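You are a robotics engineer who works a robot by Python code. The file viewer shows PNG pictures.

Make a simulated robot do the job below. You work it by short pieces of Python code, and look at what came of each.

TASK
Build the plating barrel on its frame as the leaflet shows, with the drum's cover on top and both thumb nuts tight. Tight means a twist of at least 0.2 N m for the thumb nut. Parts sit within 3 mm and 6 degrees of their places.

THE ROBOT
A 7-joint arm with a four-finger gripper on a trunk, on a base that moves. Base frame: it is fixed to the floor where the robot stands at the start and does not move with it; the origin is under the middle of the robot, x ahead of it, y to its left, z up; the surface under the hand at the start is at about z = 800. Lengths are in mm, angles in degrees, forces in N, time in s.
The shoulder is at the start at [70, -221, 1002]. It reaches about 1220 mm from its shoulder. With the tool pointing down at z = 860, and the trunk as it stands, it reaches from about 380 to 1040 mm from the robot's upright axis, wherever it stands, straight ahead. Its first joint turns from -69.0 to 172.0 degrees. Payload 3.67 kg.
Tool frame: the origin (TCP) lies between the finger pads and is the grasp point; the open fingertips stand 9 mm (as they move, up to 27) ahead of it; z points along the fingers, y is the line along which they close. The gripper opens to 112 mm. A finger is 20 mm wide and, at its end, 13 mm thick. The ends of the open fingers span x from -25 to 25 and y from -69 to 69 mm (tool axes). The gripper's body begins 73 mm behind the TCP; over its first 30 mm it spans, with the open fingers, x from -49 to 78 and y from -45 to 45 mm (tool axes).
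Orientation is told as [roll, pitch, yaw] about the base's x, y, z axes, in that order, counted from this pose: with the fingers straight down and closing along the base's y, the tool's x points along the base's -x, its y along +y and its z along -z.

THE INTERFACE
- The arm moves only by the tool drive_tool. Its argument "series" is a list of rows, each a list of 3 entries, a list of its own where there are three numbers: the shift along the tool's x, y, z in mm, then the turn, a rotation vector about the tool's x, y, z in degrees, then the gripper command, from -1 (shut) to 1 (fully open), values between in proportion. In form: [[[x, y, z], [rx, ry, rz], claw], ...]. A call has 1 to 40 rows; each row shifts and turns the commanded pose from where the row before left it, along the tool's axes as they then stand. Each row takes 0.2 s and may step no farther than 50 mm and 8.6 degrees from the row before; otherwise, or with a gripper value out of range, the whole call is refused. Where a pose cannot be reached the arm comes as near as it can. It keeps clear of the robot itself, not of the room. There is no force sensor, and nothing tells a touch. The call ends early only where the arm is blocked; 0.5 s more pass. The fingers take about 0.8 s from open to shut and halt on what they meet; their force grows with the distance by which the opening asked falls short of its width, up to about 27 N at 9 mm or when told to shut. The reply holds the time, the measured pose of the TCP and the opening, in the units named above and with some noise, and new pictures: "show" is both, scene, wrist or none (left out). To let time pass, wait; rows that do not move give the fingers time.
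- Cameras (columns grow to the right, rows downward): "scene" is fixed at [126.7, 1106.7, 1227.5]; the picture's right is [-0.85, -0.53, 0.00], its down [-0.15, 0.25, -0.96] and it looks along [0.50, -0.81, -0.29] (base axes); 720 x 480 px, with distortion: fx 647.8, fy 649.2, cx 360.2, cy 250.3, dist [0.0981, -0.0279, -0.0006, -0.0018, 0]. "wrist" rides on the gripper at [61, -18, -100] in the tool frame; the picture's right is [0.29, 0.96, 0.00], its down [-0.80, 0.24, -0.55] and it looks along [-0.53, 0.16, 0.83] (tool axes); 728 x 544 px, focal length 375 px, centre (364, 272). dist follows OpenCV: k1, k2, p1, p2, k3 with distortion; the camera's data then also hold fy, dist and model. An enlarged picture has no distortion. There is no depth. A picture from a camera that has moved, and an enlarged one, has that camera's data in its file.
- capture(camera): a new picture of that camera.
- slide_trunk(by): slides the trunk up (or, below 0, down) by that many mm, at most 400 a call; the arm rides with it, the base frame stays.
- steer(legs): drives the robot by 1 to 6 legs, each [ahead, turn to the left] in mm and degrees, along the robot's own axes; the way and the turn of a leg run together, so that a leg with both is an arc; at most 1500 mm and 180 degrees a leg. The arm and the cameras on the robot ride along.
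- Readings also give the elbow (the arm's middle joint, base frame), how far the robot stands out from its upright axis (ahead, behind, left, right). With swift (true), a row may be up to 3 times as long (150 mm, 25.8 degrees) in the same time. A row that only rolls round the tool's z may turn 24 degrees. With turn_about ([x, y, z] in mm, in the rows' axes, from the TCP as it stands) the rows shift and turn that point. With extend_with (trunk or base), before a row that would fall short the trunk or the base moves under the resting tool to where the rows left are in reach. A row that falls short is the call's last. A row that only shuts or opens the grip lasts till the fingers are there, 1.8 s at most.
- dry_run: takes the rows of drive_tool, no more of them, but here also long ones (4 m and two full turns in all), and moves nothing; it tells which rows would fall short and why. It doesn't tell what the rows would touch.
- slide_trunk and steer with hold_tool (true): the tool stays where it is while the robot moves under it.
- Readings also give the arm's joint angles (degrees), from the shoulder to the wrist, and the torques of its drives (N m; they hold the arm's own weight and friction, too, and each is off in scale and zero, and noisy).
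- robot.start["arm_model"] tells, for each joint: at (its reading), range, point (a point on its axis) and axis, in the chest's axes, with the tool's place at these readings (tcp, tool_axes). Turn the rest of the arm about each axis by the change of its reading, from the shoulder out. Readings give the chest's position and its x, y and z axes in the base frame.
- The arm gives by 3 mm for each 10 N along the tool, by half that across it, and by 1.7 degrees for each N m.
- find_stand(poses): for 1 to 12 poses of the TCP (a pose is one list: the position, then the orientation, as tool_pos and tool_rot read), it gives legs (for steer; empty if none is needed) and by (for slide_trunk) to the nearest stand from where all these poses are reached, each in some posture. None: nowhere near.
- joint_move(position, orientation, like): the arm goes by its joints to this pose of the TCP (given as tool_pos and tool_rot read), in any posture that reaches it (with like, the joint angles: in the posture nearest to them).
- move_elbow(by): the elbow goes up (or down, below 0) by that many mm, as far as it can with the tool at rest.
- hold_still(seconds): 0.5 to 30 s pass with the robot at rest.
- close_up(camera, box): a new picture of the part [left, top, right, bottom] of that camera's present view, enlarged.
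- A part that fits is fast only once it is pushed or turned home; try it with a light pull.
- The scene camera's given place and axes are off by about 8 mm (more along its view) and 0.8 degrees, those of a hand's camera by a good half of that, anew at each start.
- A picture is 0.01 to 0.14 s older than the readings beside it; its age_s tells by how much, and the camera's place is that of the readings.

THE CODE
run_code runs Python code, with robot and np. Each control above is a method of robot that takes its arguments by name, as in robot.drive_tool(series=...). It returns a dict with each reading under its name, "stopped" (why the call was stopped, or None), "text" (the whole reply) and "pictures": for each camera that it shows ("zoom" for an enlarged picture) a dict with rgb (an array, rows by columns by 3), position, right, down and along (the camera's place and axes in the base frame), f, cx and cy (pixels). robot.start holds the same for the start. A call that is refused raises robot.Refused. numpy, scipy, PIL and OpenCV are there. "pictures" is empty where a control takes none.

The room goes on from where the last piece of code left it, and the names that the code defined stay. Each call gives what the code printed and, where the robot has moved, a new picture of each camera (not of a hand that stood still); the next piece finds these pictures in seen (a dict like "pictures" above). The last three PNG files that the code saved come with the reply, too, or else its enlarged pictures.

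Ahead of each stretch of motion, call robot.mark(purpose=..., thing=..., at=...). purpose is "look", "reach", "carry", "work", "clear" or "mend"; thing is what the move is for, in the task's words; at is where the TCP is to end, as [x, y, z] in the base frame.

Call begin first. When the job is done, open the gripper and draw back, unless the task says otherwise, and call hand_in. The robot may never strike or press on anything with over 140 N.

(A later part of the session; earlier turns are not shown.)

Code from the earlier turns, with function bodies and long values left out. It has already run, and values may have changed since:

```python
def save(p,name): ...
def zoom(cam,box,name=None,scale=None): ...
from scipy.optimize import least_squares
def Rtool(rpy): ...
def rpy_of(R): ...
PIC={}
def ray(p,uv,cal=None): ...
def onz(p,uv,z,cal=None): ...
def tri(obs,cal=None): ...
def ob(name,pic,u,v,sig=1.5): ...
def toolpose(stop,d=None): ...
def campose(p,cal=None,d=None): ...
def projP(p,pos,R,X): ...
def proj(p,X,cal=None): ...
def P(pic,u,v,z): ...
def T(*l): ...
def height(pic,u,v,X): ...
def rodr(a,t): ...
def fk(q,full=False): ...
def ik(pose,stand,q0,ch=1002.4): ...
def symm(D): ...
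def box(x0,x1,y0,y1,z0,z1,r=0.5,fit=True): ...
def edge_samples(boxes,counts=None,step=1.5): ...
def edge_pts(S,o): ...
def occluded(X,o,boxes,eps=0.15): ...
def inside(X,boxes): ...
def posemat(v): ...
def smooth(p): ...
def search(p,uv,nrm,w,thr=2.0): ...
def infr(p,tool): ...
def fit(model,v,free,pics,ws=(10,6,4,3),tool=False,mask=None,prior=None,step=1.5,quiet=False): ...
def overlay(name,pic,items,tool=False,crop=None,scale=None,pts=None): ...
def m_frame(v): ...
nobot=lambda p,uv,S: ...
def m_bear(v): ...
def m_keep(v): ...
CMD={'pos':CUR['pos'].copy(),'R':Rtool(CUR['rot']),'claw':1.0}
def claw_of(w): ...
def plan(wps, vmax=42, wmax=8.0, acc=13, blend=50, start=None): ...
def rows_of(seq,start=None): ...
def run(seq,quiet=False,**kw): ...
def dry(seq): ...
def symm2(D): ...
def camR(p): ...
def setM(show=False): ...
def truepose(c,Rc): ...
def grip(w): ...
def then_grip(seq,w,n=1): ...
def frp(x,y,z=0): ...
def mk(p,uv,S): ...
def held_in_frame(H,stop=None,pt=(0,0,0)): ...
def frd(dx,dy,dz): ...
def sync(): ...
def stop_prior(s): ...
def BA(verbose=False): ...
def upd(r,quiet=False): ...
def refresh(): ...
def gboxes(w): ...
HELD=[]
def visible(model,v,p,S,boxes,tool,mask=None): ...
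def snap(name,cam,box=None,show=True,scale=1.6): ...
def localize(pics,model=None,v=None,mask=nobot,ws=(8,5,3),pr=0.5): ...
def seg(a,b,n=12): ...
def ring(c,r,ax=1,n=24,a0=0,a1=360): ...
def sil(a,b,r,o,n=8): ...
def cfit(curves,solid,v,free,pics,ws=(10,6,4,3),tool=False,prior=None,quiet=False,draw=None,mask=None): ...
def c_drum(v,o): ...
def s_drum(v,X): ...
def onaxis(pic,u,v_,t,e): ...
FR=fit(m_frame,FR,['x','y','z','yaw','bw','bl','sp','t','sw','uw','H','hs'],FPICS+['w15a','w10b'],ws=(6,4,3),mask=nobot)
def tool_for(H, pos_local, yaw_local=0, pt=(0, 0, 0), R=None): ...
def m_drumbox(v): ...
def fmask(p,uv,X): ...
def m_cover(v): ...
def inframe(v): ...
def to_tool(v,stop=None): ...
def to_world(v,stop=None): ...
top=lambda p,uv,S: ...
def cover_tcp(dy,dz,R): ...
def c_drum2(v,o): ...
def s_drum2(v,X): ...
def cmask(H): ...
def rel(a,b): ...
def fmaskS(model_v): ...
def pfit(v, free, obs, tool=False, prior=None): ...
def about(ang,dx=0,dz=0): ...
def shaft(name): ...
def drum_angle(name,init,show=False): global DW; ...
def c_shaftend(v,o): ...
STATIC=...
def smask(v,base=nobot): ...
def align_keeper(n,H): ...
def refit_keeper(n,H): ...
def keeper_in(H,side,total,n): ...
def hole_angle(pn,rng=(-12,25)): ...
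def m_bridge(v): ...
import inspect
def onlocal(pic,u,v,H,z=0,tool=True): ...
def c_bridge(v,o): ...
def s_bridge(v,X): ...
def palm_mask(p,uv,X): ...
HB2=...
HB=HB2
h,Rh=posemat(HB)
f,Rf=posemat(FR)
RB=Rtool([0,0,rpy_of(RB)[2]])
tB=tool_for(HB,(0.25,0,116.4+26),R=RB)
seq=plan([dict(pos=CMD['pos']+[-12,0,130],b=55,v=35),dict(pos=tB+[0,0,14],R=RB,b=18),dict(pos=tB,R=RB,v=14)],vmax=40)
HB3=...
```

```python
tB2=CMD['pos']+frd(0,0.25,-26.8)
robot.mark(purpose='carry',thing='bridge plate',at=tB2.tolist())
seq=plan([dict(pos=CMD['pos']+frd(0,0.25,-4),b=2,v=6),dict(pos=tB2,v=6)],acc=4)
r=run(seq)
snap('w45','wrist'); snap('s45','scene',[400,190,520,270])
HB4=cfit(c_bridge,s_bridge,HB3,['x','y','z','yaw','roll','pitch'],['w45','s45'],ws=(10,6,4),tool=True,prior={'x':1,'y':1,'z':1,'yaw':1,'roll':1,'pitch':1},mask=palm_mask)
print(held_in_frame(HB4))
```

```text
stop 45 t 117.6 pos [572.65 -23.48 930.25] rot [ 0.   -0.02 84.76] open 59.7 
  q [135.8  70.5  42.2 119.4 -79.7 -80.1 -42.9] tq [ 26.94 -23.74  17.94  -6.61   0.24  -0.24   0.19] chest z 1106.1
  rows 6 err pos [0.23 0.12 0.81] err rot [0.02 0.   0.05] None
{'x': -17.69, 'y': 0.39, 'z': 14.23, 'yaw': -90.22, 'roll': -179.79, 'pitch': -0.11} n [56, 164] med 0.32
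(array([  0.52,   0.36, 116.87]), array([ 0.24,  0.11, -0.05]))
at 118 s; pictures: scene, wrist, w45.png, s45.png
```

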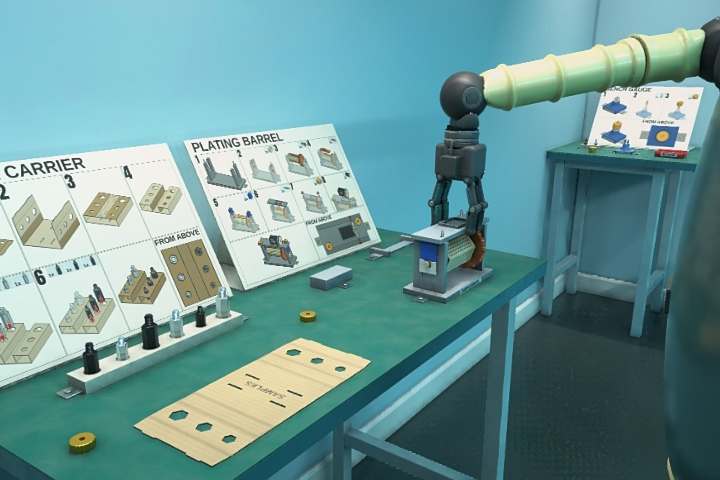

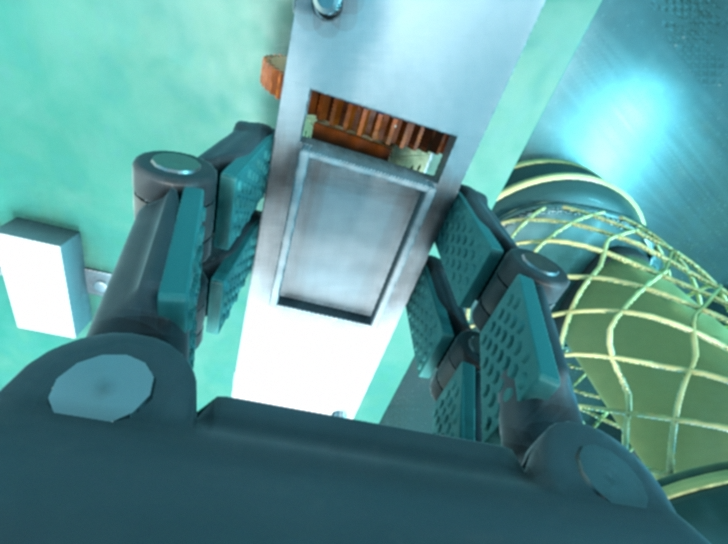

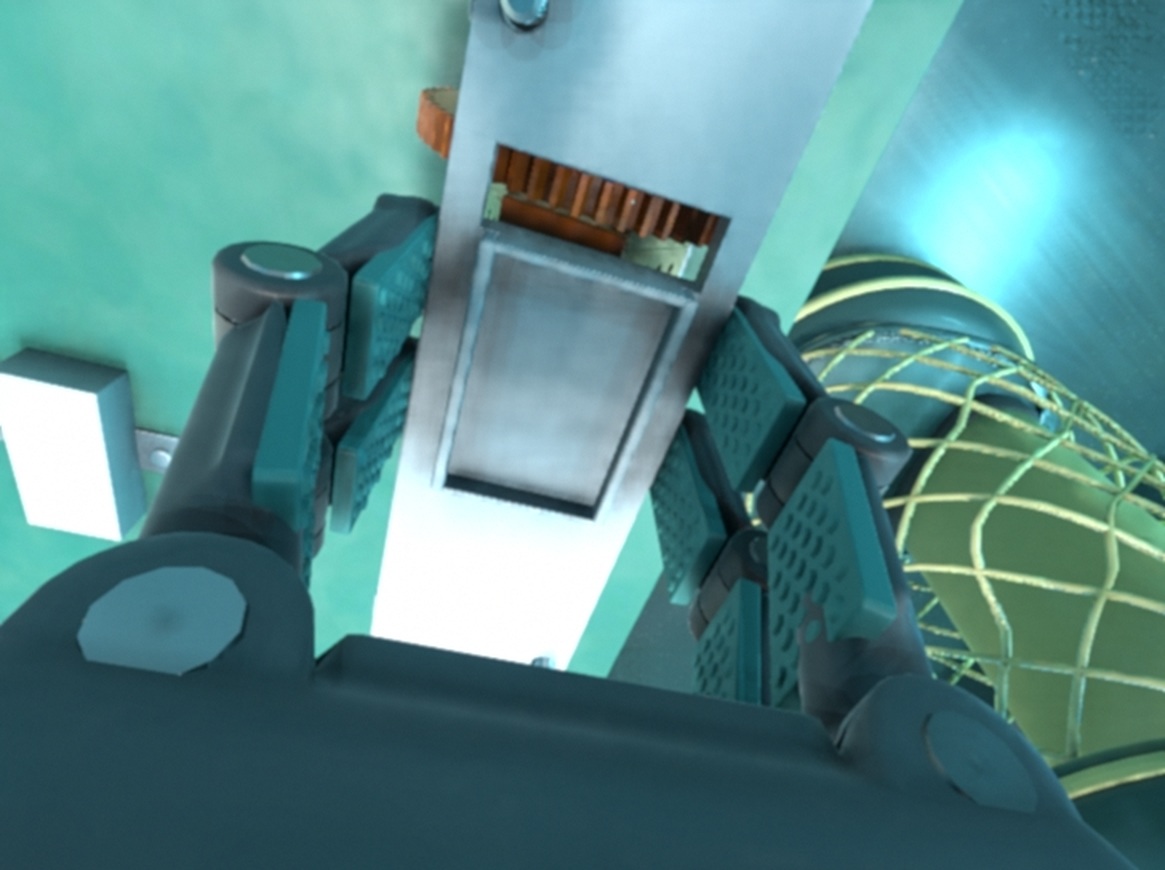

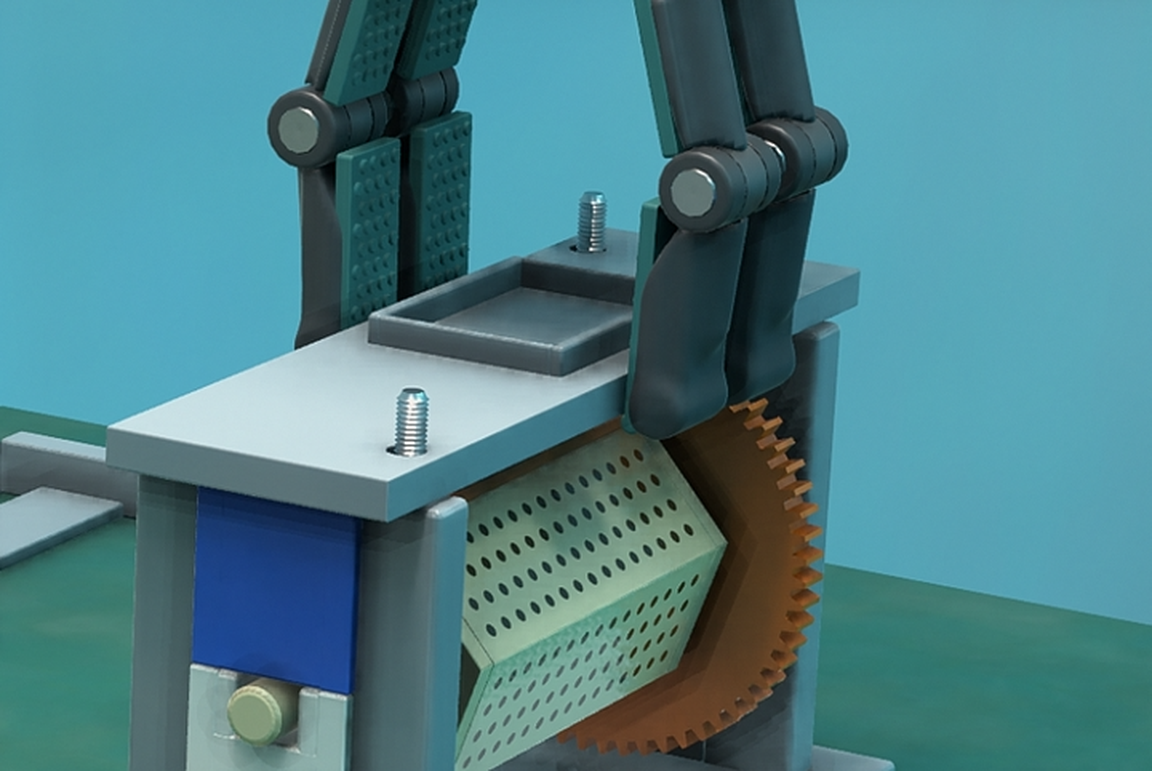

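```python
snap('s45z','scene',[430,226,460,256]); snap('s45y','scene',[468,208,498,238]); snap('w45g','wrist',[295,80,465,190])
```

```text
at 118 s; pictures: s45z.png, s45y.png, w45g.png
```

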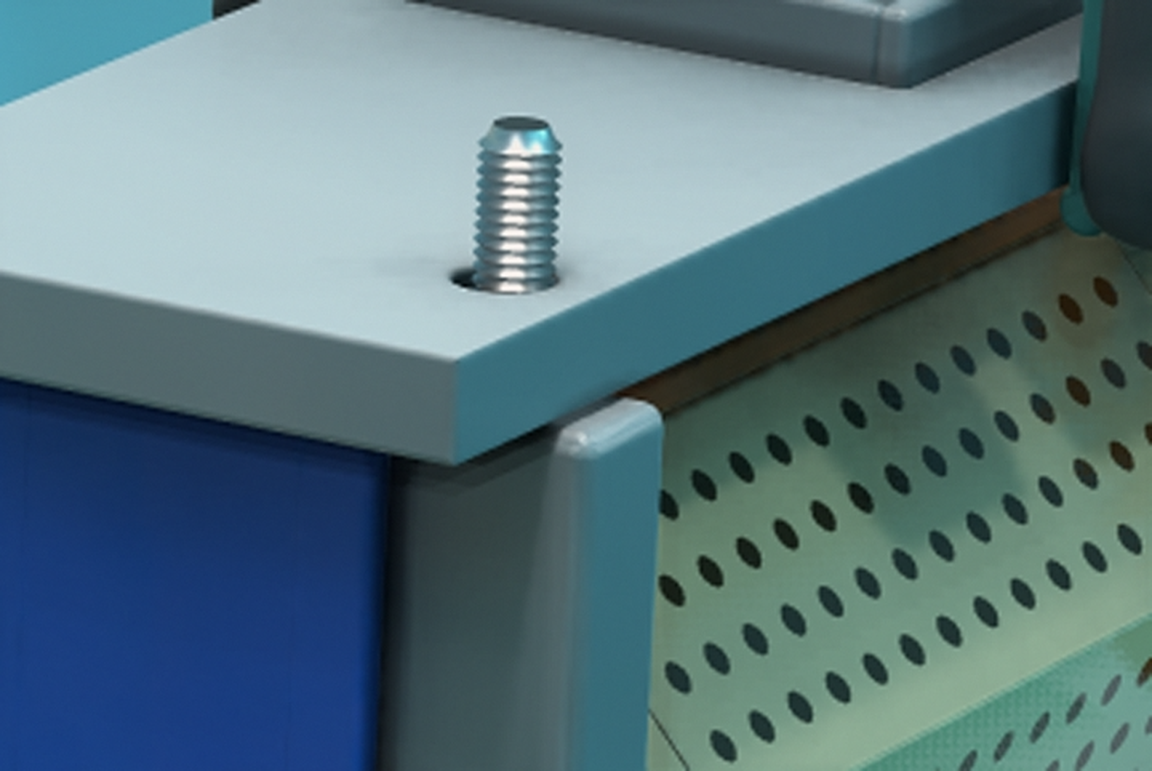

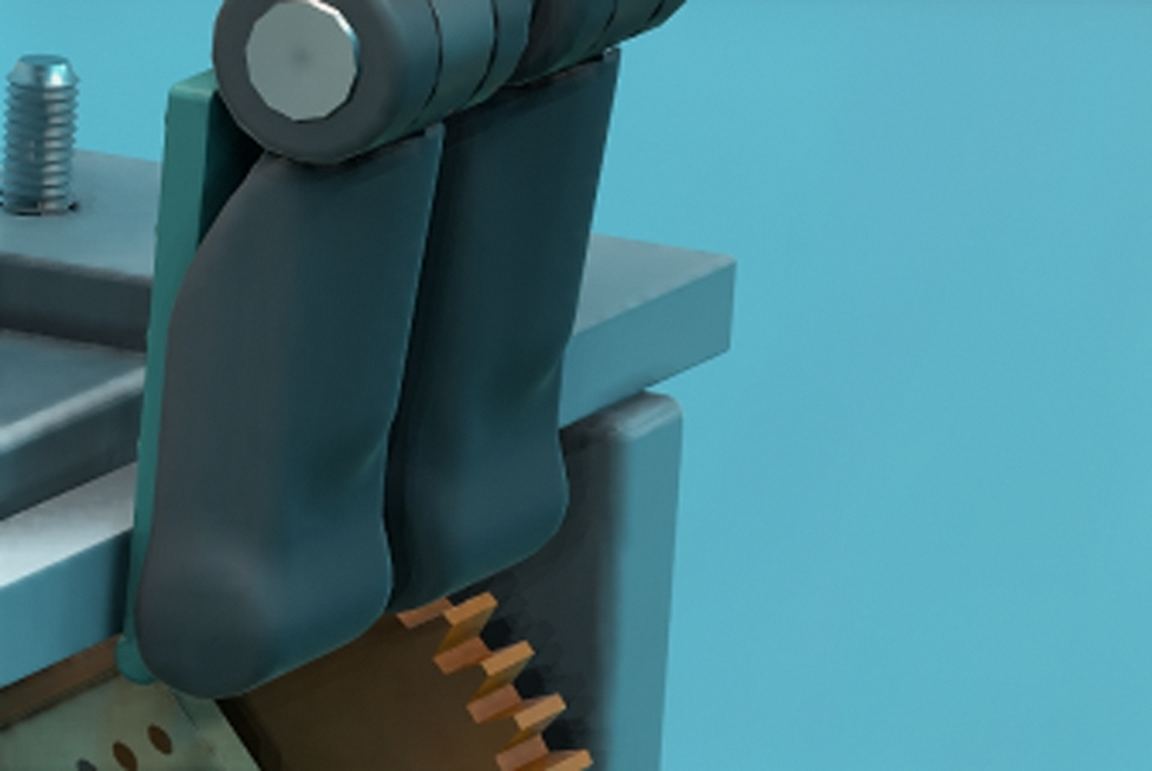

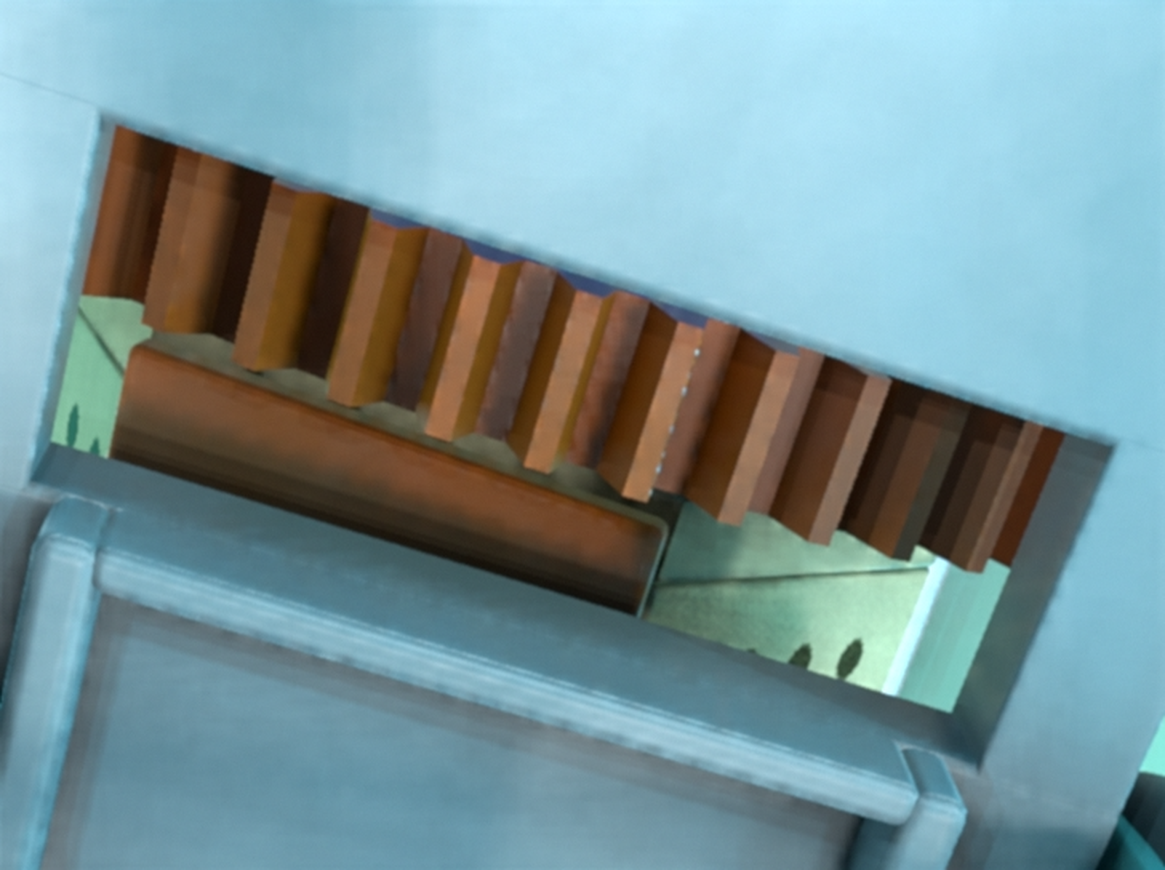

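```python
snap('s45n','scene',[290,302,326,330])
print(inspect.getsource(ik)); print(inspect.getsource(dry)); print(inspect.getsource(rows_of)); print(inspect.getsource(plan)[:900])
print(robot.start['arm_model'])
```

```text
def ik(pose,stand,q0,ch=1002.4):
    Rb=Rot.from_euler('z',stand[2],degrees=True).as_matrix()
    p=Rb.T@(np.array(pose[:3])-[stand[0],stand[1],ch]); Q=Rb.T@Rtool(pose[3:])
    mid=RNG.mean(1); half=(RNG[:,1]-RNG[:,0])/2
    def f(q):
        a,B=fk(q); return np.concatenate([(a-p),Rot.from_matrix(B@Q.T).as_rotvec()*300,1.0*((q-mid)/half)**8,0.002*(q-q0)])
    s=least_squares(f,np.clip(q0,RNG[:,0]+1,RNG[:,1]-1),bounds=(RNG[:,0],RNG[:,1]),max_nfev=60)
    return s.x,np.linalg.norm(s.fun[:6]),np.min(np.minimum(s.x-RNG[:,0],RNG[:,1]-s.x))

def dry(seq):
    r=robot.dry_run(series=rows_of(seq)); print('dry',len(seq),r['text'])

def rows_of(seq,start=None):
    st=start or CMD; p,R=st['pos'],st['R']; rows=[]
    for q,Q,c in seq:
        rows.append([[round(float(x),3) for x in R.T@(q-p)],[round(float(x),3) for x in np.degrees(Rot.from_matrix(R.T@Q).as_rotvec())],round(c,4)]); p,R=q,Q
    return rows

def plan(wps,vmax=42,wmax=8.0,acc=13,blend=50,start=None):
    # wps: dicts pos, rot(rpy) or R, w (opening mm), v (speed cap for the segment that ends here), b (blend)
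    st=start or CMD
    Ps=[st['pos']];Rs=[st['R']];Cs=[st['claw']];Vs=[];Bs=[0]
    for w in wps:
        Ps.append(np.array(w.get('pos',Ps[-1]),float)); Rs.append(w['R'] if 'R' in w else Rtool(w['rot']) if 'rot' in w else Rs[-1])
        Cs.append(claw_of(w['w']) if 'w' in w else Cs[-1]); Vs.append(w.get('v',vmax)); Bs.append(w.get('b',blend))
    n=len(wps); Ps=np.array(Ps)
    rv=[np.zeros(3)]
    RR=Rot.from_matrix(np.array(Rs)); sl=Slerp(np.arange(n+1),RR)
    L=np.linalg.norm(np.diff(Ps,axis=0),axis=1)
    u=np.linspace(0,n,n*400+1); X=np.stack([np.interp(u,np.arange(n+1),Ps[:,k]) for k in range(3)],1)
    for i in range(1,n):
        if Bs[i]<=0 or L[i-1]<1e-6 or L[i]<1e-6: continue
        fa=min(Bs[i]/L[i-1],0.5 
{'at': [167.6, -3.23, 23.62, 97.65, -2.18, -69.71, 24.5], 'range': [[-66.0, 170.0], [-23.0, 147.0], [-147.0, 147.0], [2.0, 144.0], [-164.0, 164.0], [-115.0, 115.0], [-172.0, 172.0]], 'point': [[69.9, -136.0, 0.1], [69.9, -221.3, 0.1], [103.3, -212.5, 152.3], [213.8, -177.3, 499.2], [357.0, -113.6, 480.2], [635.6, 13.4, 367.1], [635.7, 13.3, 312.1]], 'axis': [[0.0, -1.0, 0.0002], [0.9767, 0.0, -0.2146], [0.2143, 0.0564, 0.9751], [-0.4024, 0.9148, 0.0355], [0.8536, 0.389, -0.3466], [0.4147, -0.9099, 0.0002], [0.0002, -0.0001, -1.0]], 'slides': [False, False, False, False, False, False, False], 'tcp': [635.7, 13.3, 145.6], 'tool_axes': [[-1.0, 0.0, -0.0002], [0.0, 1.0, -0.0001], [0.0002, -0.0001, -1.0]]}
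at 118 s; pictures: s45n.png
```

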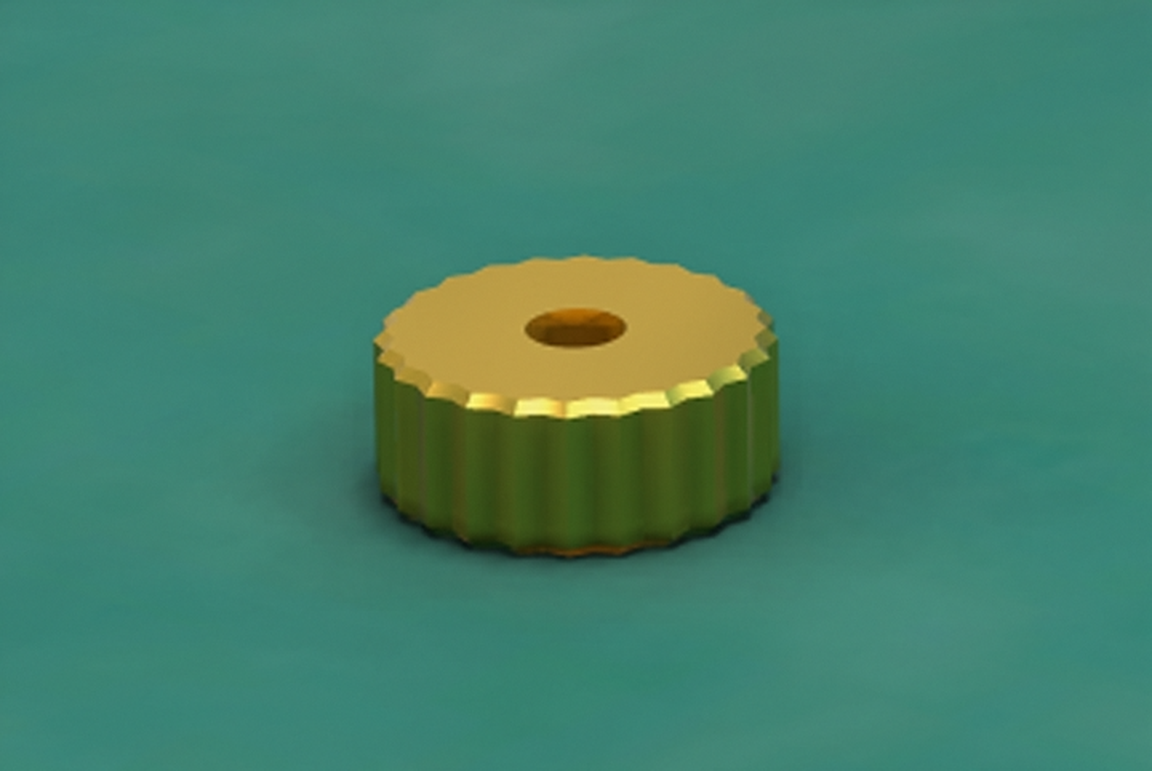

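View /tmp/w0_nut.png

```text
The path /tmp/w0_nut.png does not exist. Please provide a valid path.
```

```python
p0=CMD['pos'].copy()
robot.mark(purpose='work',thing='bridge plate',at=(p0-[0,0,1.5]).tolist())
r=run(plan([dict(pos=p0-[0,0,1.5],v=3)]))
BS=to_world(HB4); print({k:round(float(BS[k]),2) for k in ('x','y','z','yaw')})
robot.mark(purpose='clear',thing='bridge plate',at=(p0+[0,0,45]).tolist())
HELD[:]=[]
r=run([(CMD['pos'],CMD['R'],claw_of(76))])
N1=np.array([705.25,283.5,811.])
seq=plan([dict(pos=p0+[0,0,52],b=25),dict(pos=[665,190,965],rot=[0,0,130],w=56,b=70),dict(pos=[N1[0],N1[1],868],rot=[0,0,160],w=44)])
robot.mark(purpose='reach',thing='thumb nut',at=[N1[0],N1[1],828.5])
for s in seq: print(s[0],rpy_of(s[1])[2])
r=run(seq)
snap('w48','wrist'); snap('s48','scene',[400,190,520,270])
```

```text
stop 46 t 117.9 pos [572.49 -23.47 929.97] rot [ 0.01  0.01 84.76] open 59.7 
  q [135.8  70.5  42.1 119.4 -79.7 -80.1 -42.9] tq [ 26.79 -23.91  16.82  -5.74   0.25  -0.15   0.13] chest z 1106.1
  rows 1 err pos [0.07 0.12 2.03] err rot [-0.01  0.01  0.05] None
{'x': 573.71, 'y': -5.82, 'z': 915.74, 'yaw': -5.02}
stop 47 t 118.7 pos [573.04 -23.76 928.71] rot [-0.01  0.17 84.86] open 76.6 
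  q [135.8  70.5  42.  119.4 -79.8 -80.  -42.9] tq [ 27.03 -23.41  17.01  -6.13   0.19  -0.25   0.09] chest z 1106.1
  rows 1 err pos [ 0.62 -0.16  0.77] err rot [-0.17  0.01  0.15] None
[572.42 -23.6  934.25] 84.70691854272316
[572.42 -23.6  953.18] 84.70691854272316
[576.8  -13.48 977.85] 86.3061445324848
[591.61  20.68 978.03] 94.09538547892933
[607.72  57.85 975.17] 101.97815694341053
[623.83  95.03 972.31] 109.86092840789173
[639.93 132.16 969.34] 117.74369987237294
[655.17 167.36 961.6 ] 125.62647133685414
[668.58 198.37 947.31] 133.5092428013354
[680.18 225.26 927.56] 141.3920142658167
[690.73 249.78 902.98] 149.18129109660939
[698.8  268.51 883.55] 155.1916670189391
[703.64 279.75 871.89] 158.79789289630406
[705.25 283.5  868.  ] 160.0
stop 48 t 122.6 pos [706.39 284.15 866.69] rot [  0.21  -0.01 160.27] open 44.2 
  q [112.8  33.6  57.6 103.6 -75.  -67.8 -98.7] tq [45.17 -4.63 16.82 -7.26  0.2  -0.29  0.15] chest z 1106.6
  rows 14 err pos [ 1.14  0.65 -1.31] err rot [-0.19  0.08  0.27] None
at 123 s; pictures: scene, wrist, w48.png, s48.png
```

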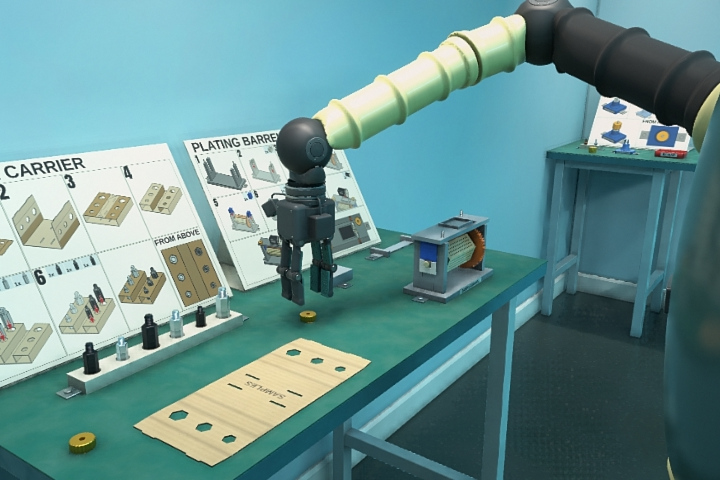

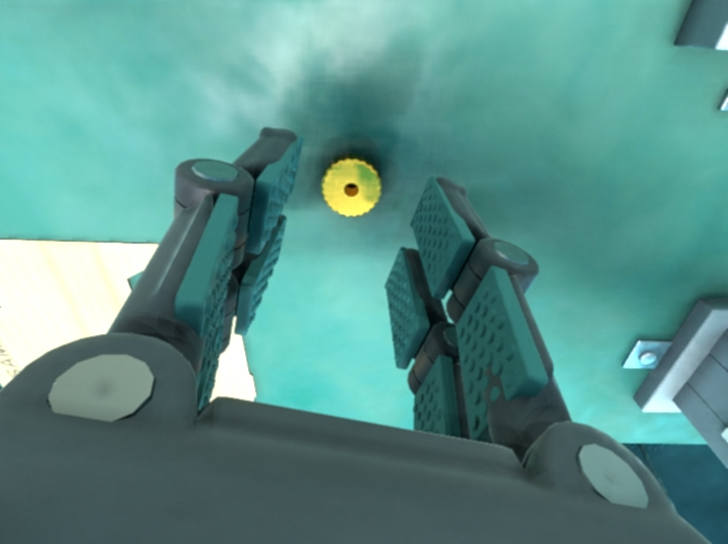

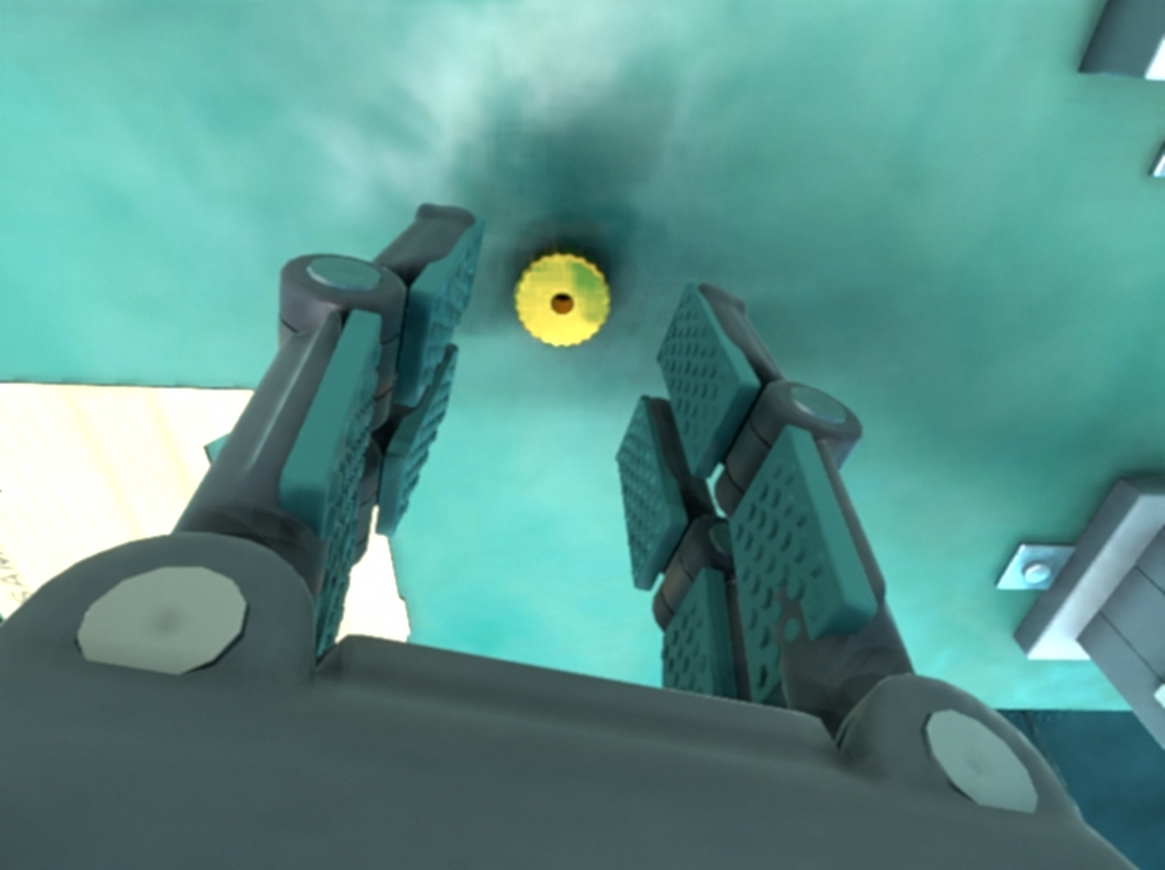

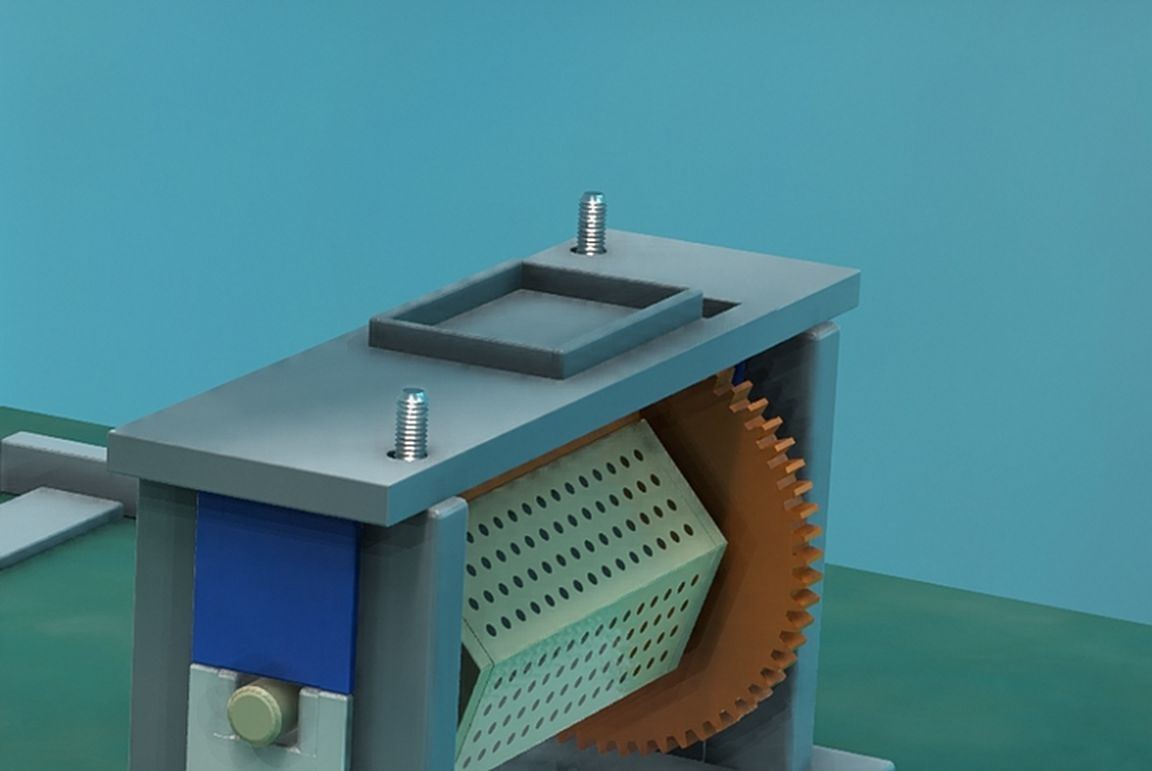

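```python
BS=cfit(c_bridge,s_bridge,BS,['x','y','z','yaw','roll','pitch'],['s48'],ws=(6,4,3),prior={'x':0.3,'y':0.3,'z':1,'yaw':0.3,'roll':0.3,'pitch':0.3})
print(inframe(BS)); print(STATIC)
snap('w48z','wrist',[302,150,402,225]); snap('s48z','scene',[272,270,344,330])
```

```text
{'x': 573.71, 'y': -5.92, 'z': 915.46, 'yaw': -5.03, 'roll': 0.02, 'pitch': 0.18} n [223] med 0.38
(array([  0.37,   0.24, 116.3 ]), array([ 0.02,  0.18, -0.07]))
[(<function <lambda> at 0x7f6d8c8c23e0>, {'x': 574.2311611430217, 'y': np.float64(1.3477750385455805), 'z': 863.988367312282, 'yaw': -4.9686023720650665, 'pitch': 11, 'roll': 0, 'Rh': 29.969180148864215, 'L': 105.11530069859245, 'ow': 24.361939523122235, 'ol': 94.92288917317342, 'tg': 11.085458797667243, 'Rg': 46, 'rh': 10.022072154616716, 'rs': 5.823062859246249, 'hL': 62.07998752322652, 'eL': 87.94877818964919, 'hR': -77.0, 'eR': -102.54685739274109}), (<function m_bear at 0x7f6d8cae0540>, {'x': 580.1648065336223, 'y': 73.55310304439914, 'z': 846.5321414844476, 'yaw': -4.998764120439513, 'W': 33.771311291463704, 'T': 18.968798742380727, 'H': 23.41927331739913, 'f': 3.1764363016244332, 'cw': 23.57337070324696, 'nw': 13.8, 'nh': 10.714307297693246, 'roll': 0, 'pitch': 0}), (<function m_bear at 0x7f6d8cae0540>, {'x': np.float64(566.3962788921367), 'y': np.float64(-85.82342701309106), 'z': 846.5321414844476, 'yaw': -4.998764120439513, 'W': 33.771311291463704, 'T': 18.968798742380727, 'H': 23.41927331739913, 'f': 3.1764363016244332, 'cw': 23.57337070324696, 'nw': 13.8, 'nh': 10.714307297693246, 'roll': 0, 'pitch': 0}), (<function m_keep at 0x7f6d8cae1440>, {'x': np.float64(566.3962788921367), 'y': np.float64(-85.82342701309106), 'z': np.float64(869.8634923620609), 'yaw': -4.9686023720650665, 'W': 33.75736768388979, 'T': 18.939229883860623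, 'H': 36.9748495386332, 'f': 3.1758948310099453, 'cw': 23.332241526378702}), (<function m_keep at 0x7f6d8cae1440>, {'x': np.float64(580.2538505687637), 'y': np.float64(73.57534245275879), 'z': np.float64(869.8634923620609), 'yaw': -4.9686023720650665, 'W': 33.75736768388979, 'T': 18.939229883860623, 'H': 36.9748495386332, 'f': 3.1758948310099453, 'cw': 23.332241526378702})]
at 123 s; pictures: w48z.png, s48z.png
```

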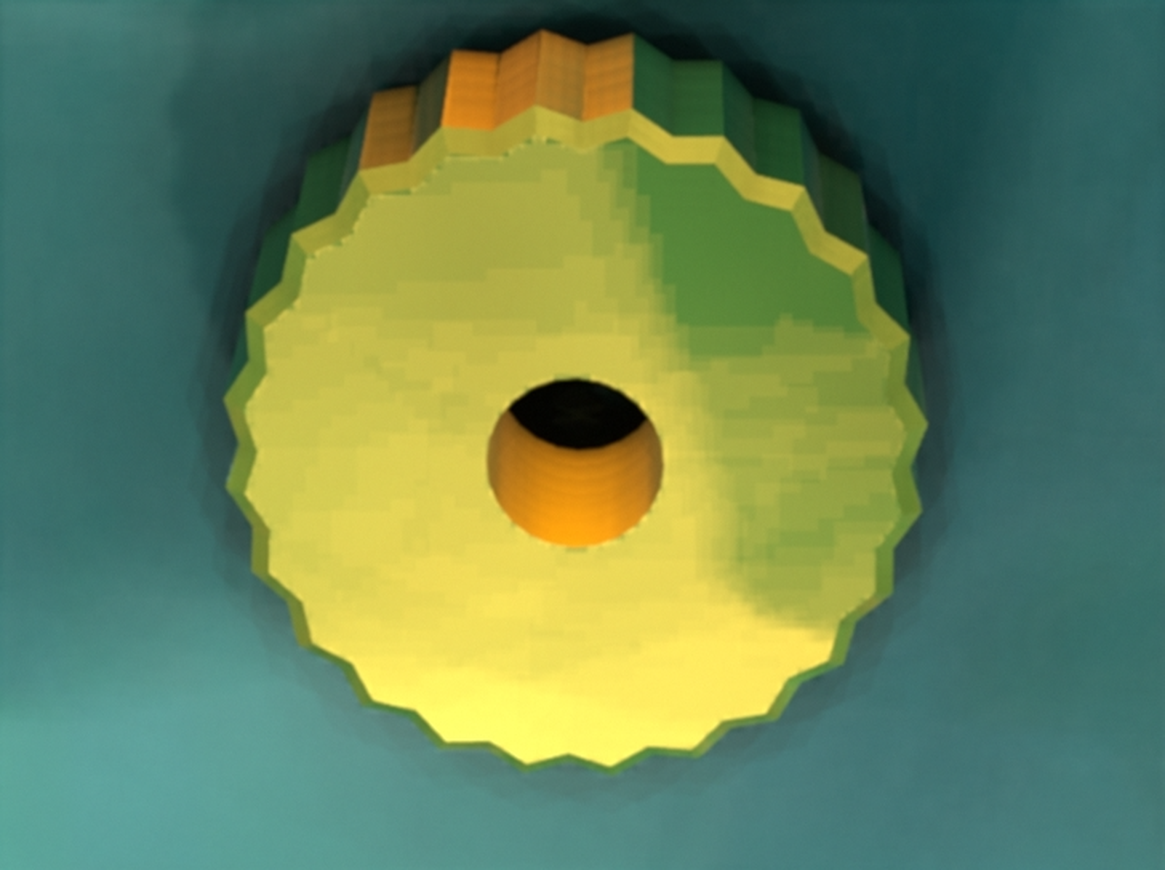

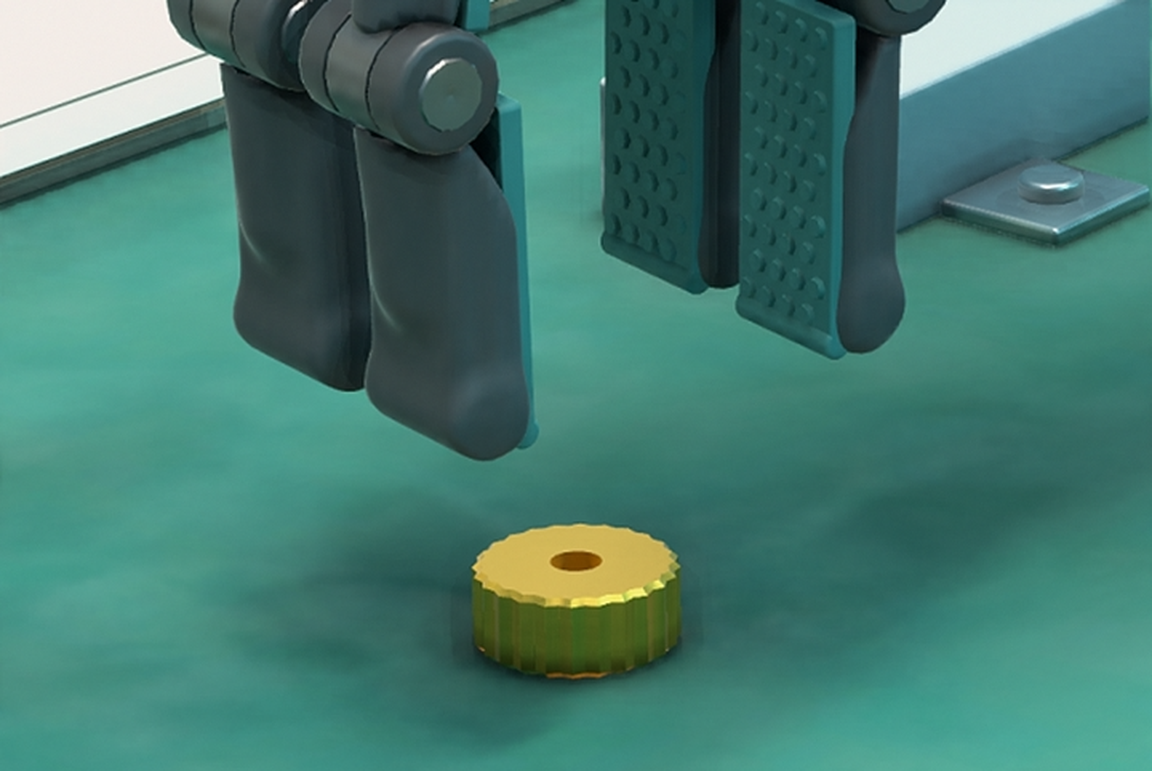

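```python
print(T(('w48z',575,462),('s48z',576,561)))
print(T(('w48z',575,462),('s45n',576,328)))
X=T(('w48z',575,462),('s48z',576,561)); X=X[0] if isinstance(X,tuple) else X
for z in (810,811,812): print(z,P('w48z',575,462,z),P('s48z',576,561,z),np.linalg.norm(P('w48z',224,403,z-0.7)-P('w48z',927,425,z-0.7)),np.linalg.norm(P('s48z',472,568,z)-P('s48z',682,568,z)),np.linalg.norm(P('w48z',487,460,z)-P('w48z',663,463,z)))
t,Q=toolpose(48); print(t)
# fingertip positions predicted in the scene picture
for pt in ([-25,22,27],[-5,22,27],[5,22,27],[25,22,27],[-25,-22,27]): print(pt,proj(PIC['s48z'],t+Q@np.array(pt,float))*1.6)
```

```text
(array([706.  , 283.19, 810.32]), [0.47, 0.47])
(array([705.99, 283.2 , 810.27]), [0.45, 0.45])
810 [706.25 283.49 810.  ] [706.27 282.03 810.  ] 26.74623244286387 27.18220383068426 6.708096987691182
811 [706.64 283.45 811.  ] [704.88 283.98 811.  ] 26.577720011030355 27.117878362513757 6.665645954350315
812 [707.04 283.4  812.  ] [703.5  285.93 812.  ] 26.40920757919689 27.053552894343287 6.623194921009504
[706.39 284.15 866.69]
[-25, 22, 27] [[816.66 368.59]]
[-5, 22, 27] [[724.15 324.37]]
[5, 22, 27] [[678.83 302.7 ]]
[25, 22, 27] [[589.98 260.23]]
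[-25, -22, 27] [[534.34 449.91]]
at 123 s; pictures: none, as the robot has not moved
```

```python
G1=CMD['pos']+np.array([-0.1,-0.8,-38.6]); print(G1)
robot.mark(purpose='reach',thing='thumb nut',at=G1.tolist())
r=run(then_grip(plan([dict(pos=G1,w=38)],acc=10),0))
snap('w49z','wrist',[280,175,420,280]); snap('s49z','scene',[272,280,344,340])
```

```text
[705.15 282.7  829.4 ]
stop 49 t 124.3 pos [705.63 283.5  829.93] rot [  0.16  -0.11 160.26] open 23.6 
  q [110.4  33.1  56.3 103.3 -77.1 -65.5 -98. ] tq [45.08 -3.23 16.55 -7.15  0.14 -0.25  0.12] chest z 1106.2
  rows 5 err pos [0.48 0.8  0.53] err rot [-0.11  0.16  0.26] None
at 124 s; pictures: scene, wrist, w49z.png, s49z.png
```

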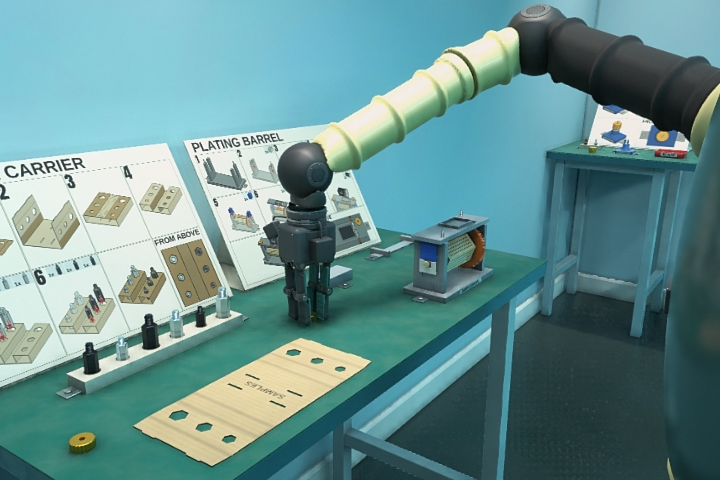

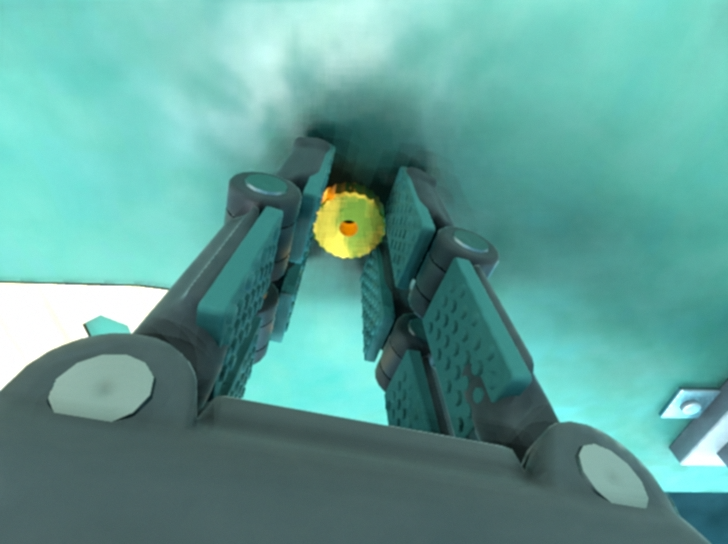

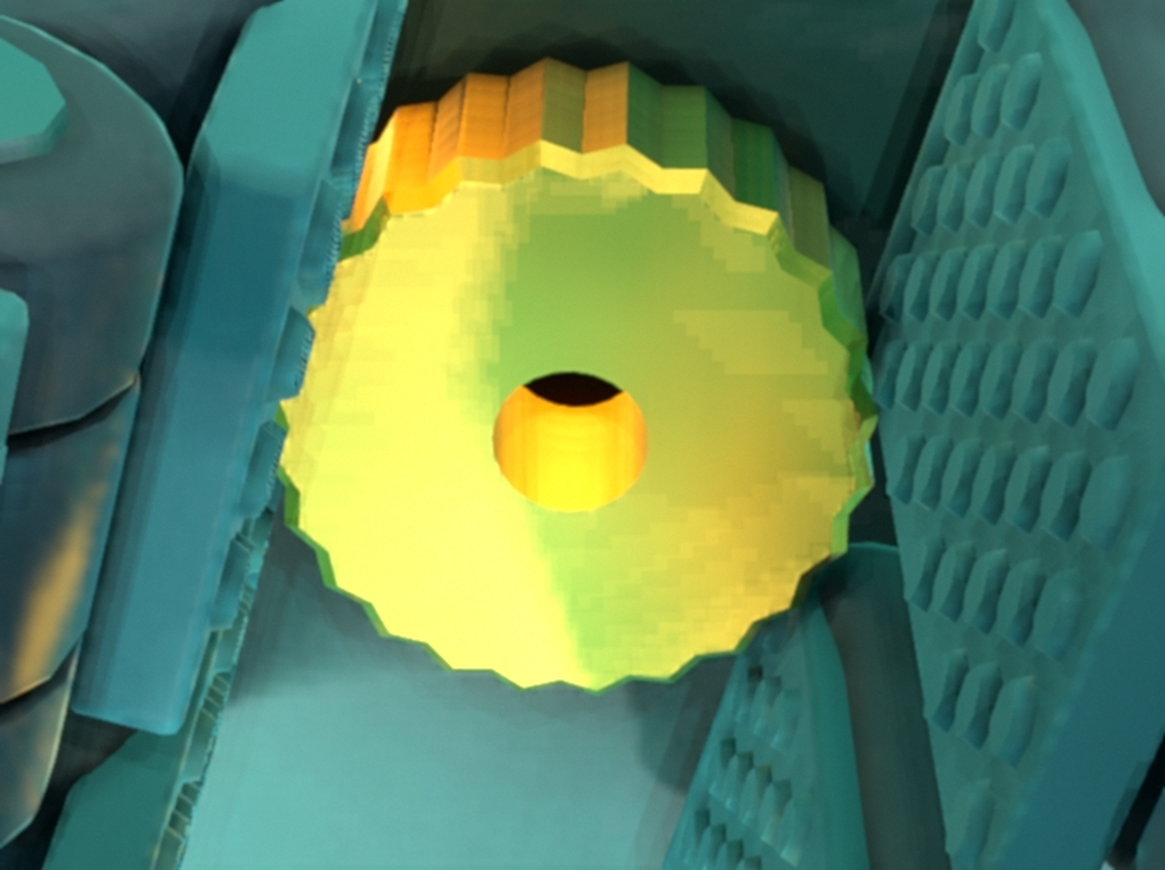

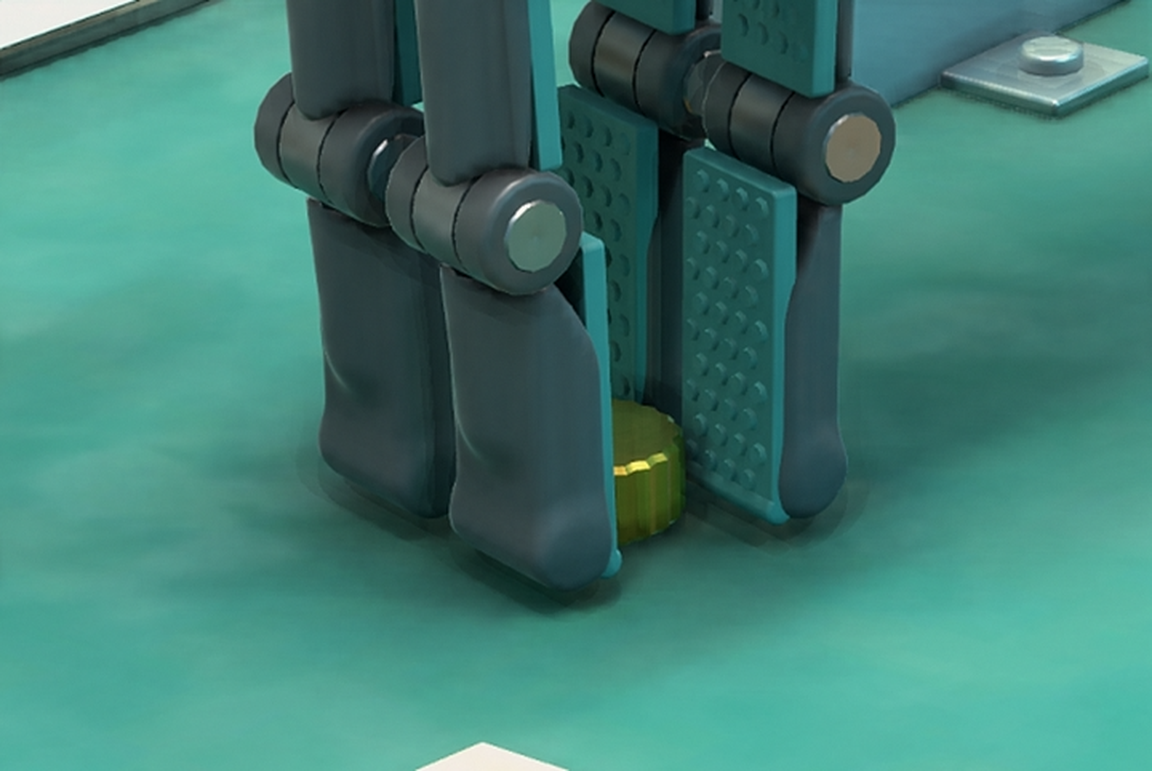

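```python
def ontool(pic,u,v,z):
    p=PIC[pic]; pos,R=infr(p,True)
    return least_squares(lambda x: projP(p,pos,R,np.array([x[0],x[1],z]))[0]*p['scale']-[u,v],[0.,0.]).x
for z in (18.5,19.3,20): print(z,ontool('w49z',571,441,z),np.linalg.norm(ontool('w49z',493,440,z)-ontool('w49z',649,442,z)))
studL=np.array([557.96,75.58,927.5]); studR=np.array([589.18,-87.8,927.5])
RN=Rtool([0,0,208]); hN=np.array([*ontool('w49z',571,441,19.3),30.3])
tN=studL+[0,0,6]-RN@hN; print(tN)
robot.mark(purpose='carry',thing='thumb nut',at=(tN-[0,0,8]).tolist())
seq=plan([dict(pos=CMD['pos']+[-8,-12,70],rot=[0,0,168],b=50),dict(pos=[600,135,985],rot=[0,0,200],b=40),dict(pos=tN+[0,0,12],R=RN,b=10),dict(pos=tN,v=10)])
for s in seq: print(s[0],rpy_of(s[1])[2])
r=run(seq)
snap('w50','wrist'); snap('w50z','wrist',[280,140,420,280]); snap('s50z','scene',[418,205,466,245])
```

```text
18.5 [0.66 0.2 ] 6.714574108205383
19.3 [0.26 0.29] 6.759377102008815
20 [-0.09  0.37] 6.798579721587793
[557.6   75.72 963.8 ]
[704.46 281.67 835.41] 160.6865477552189
[702.38 278.55 853.42] 162.74802333589105
[696.19 269.6  881.98] 166.38751975676388
[680.94 248.08 911.86] 173.0622486734702
[660.3  219.22 931.87] -179.8609246287894
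[639.17 189.71 950.49] -172.90046606779035
[618.01 160.16 969.03] -165.93313626490166
[595.33 128.47 980.5 ] -159.13295607648314
[575.31 100.48 979.64] -155.34197806999066
[562.47  82.53 976.79] -152.91161478673004
[557.82  76.03 969.64] -151.99999999999997
[557.6   75.72 963.8 ] -151.99999999999997
stop 50 t 127.7 pos [557.62  75.51 963.46] rot [  -0.34    0.16 -152.25] open 23.6 
  q [ 126.7   65.2   57.1  124.3  -77.1  -82.6 -153.9] tq [ 29.62 -17.4   16.57  -7.     0.21  -0.32   0.18] chest z 1106.5
  rows 12 err pos [ 0.03 -0.21 -0.34] err rot [ 0.38  0.02 -0.25] None
at 128 s; pictures: scene, wrist, w50.png, w50z.png, s50z.png
```

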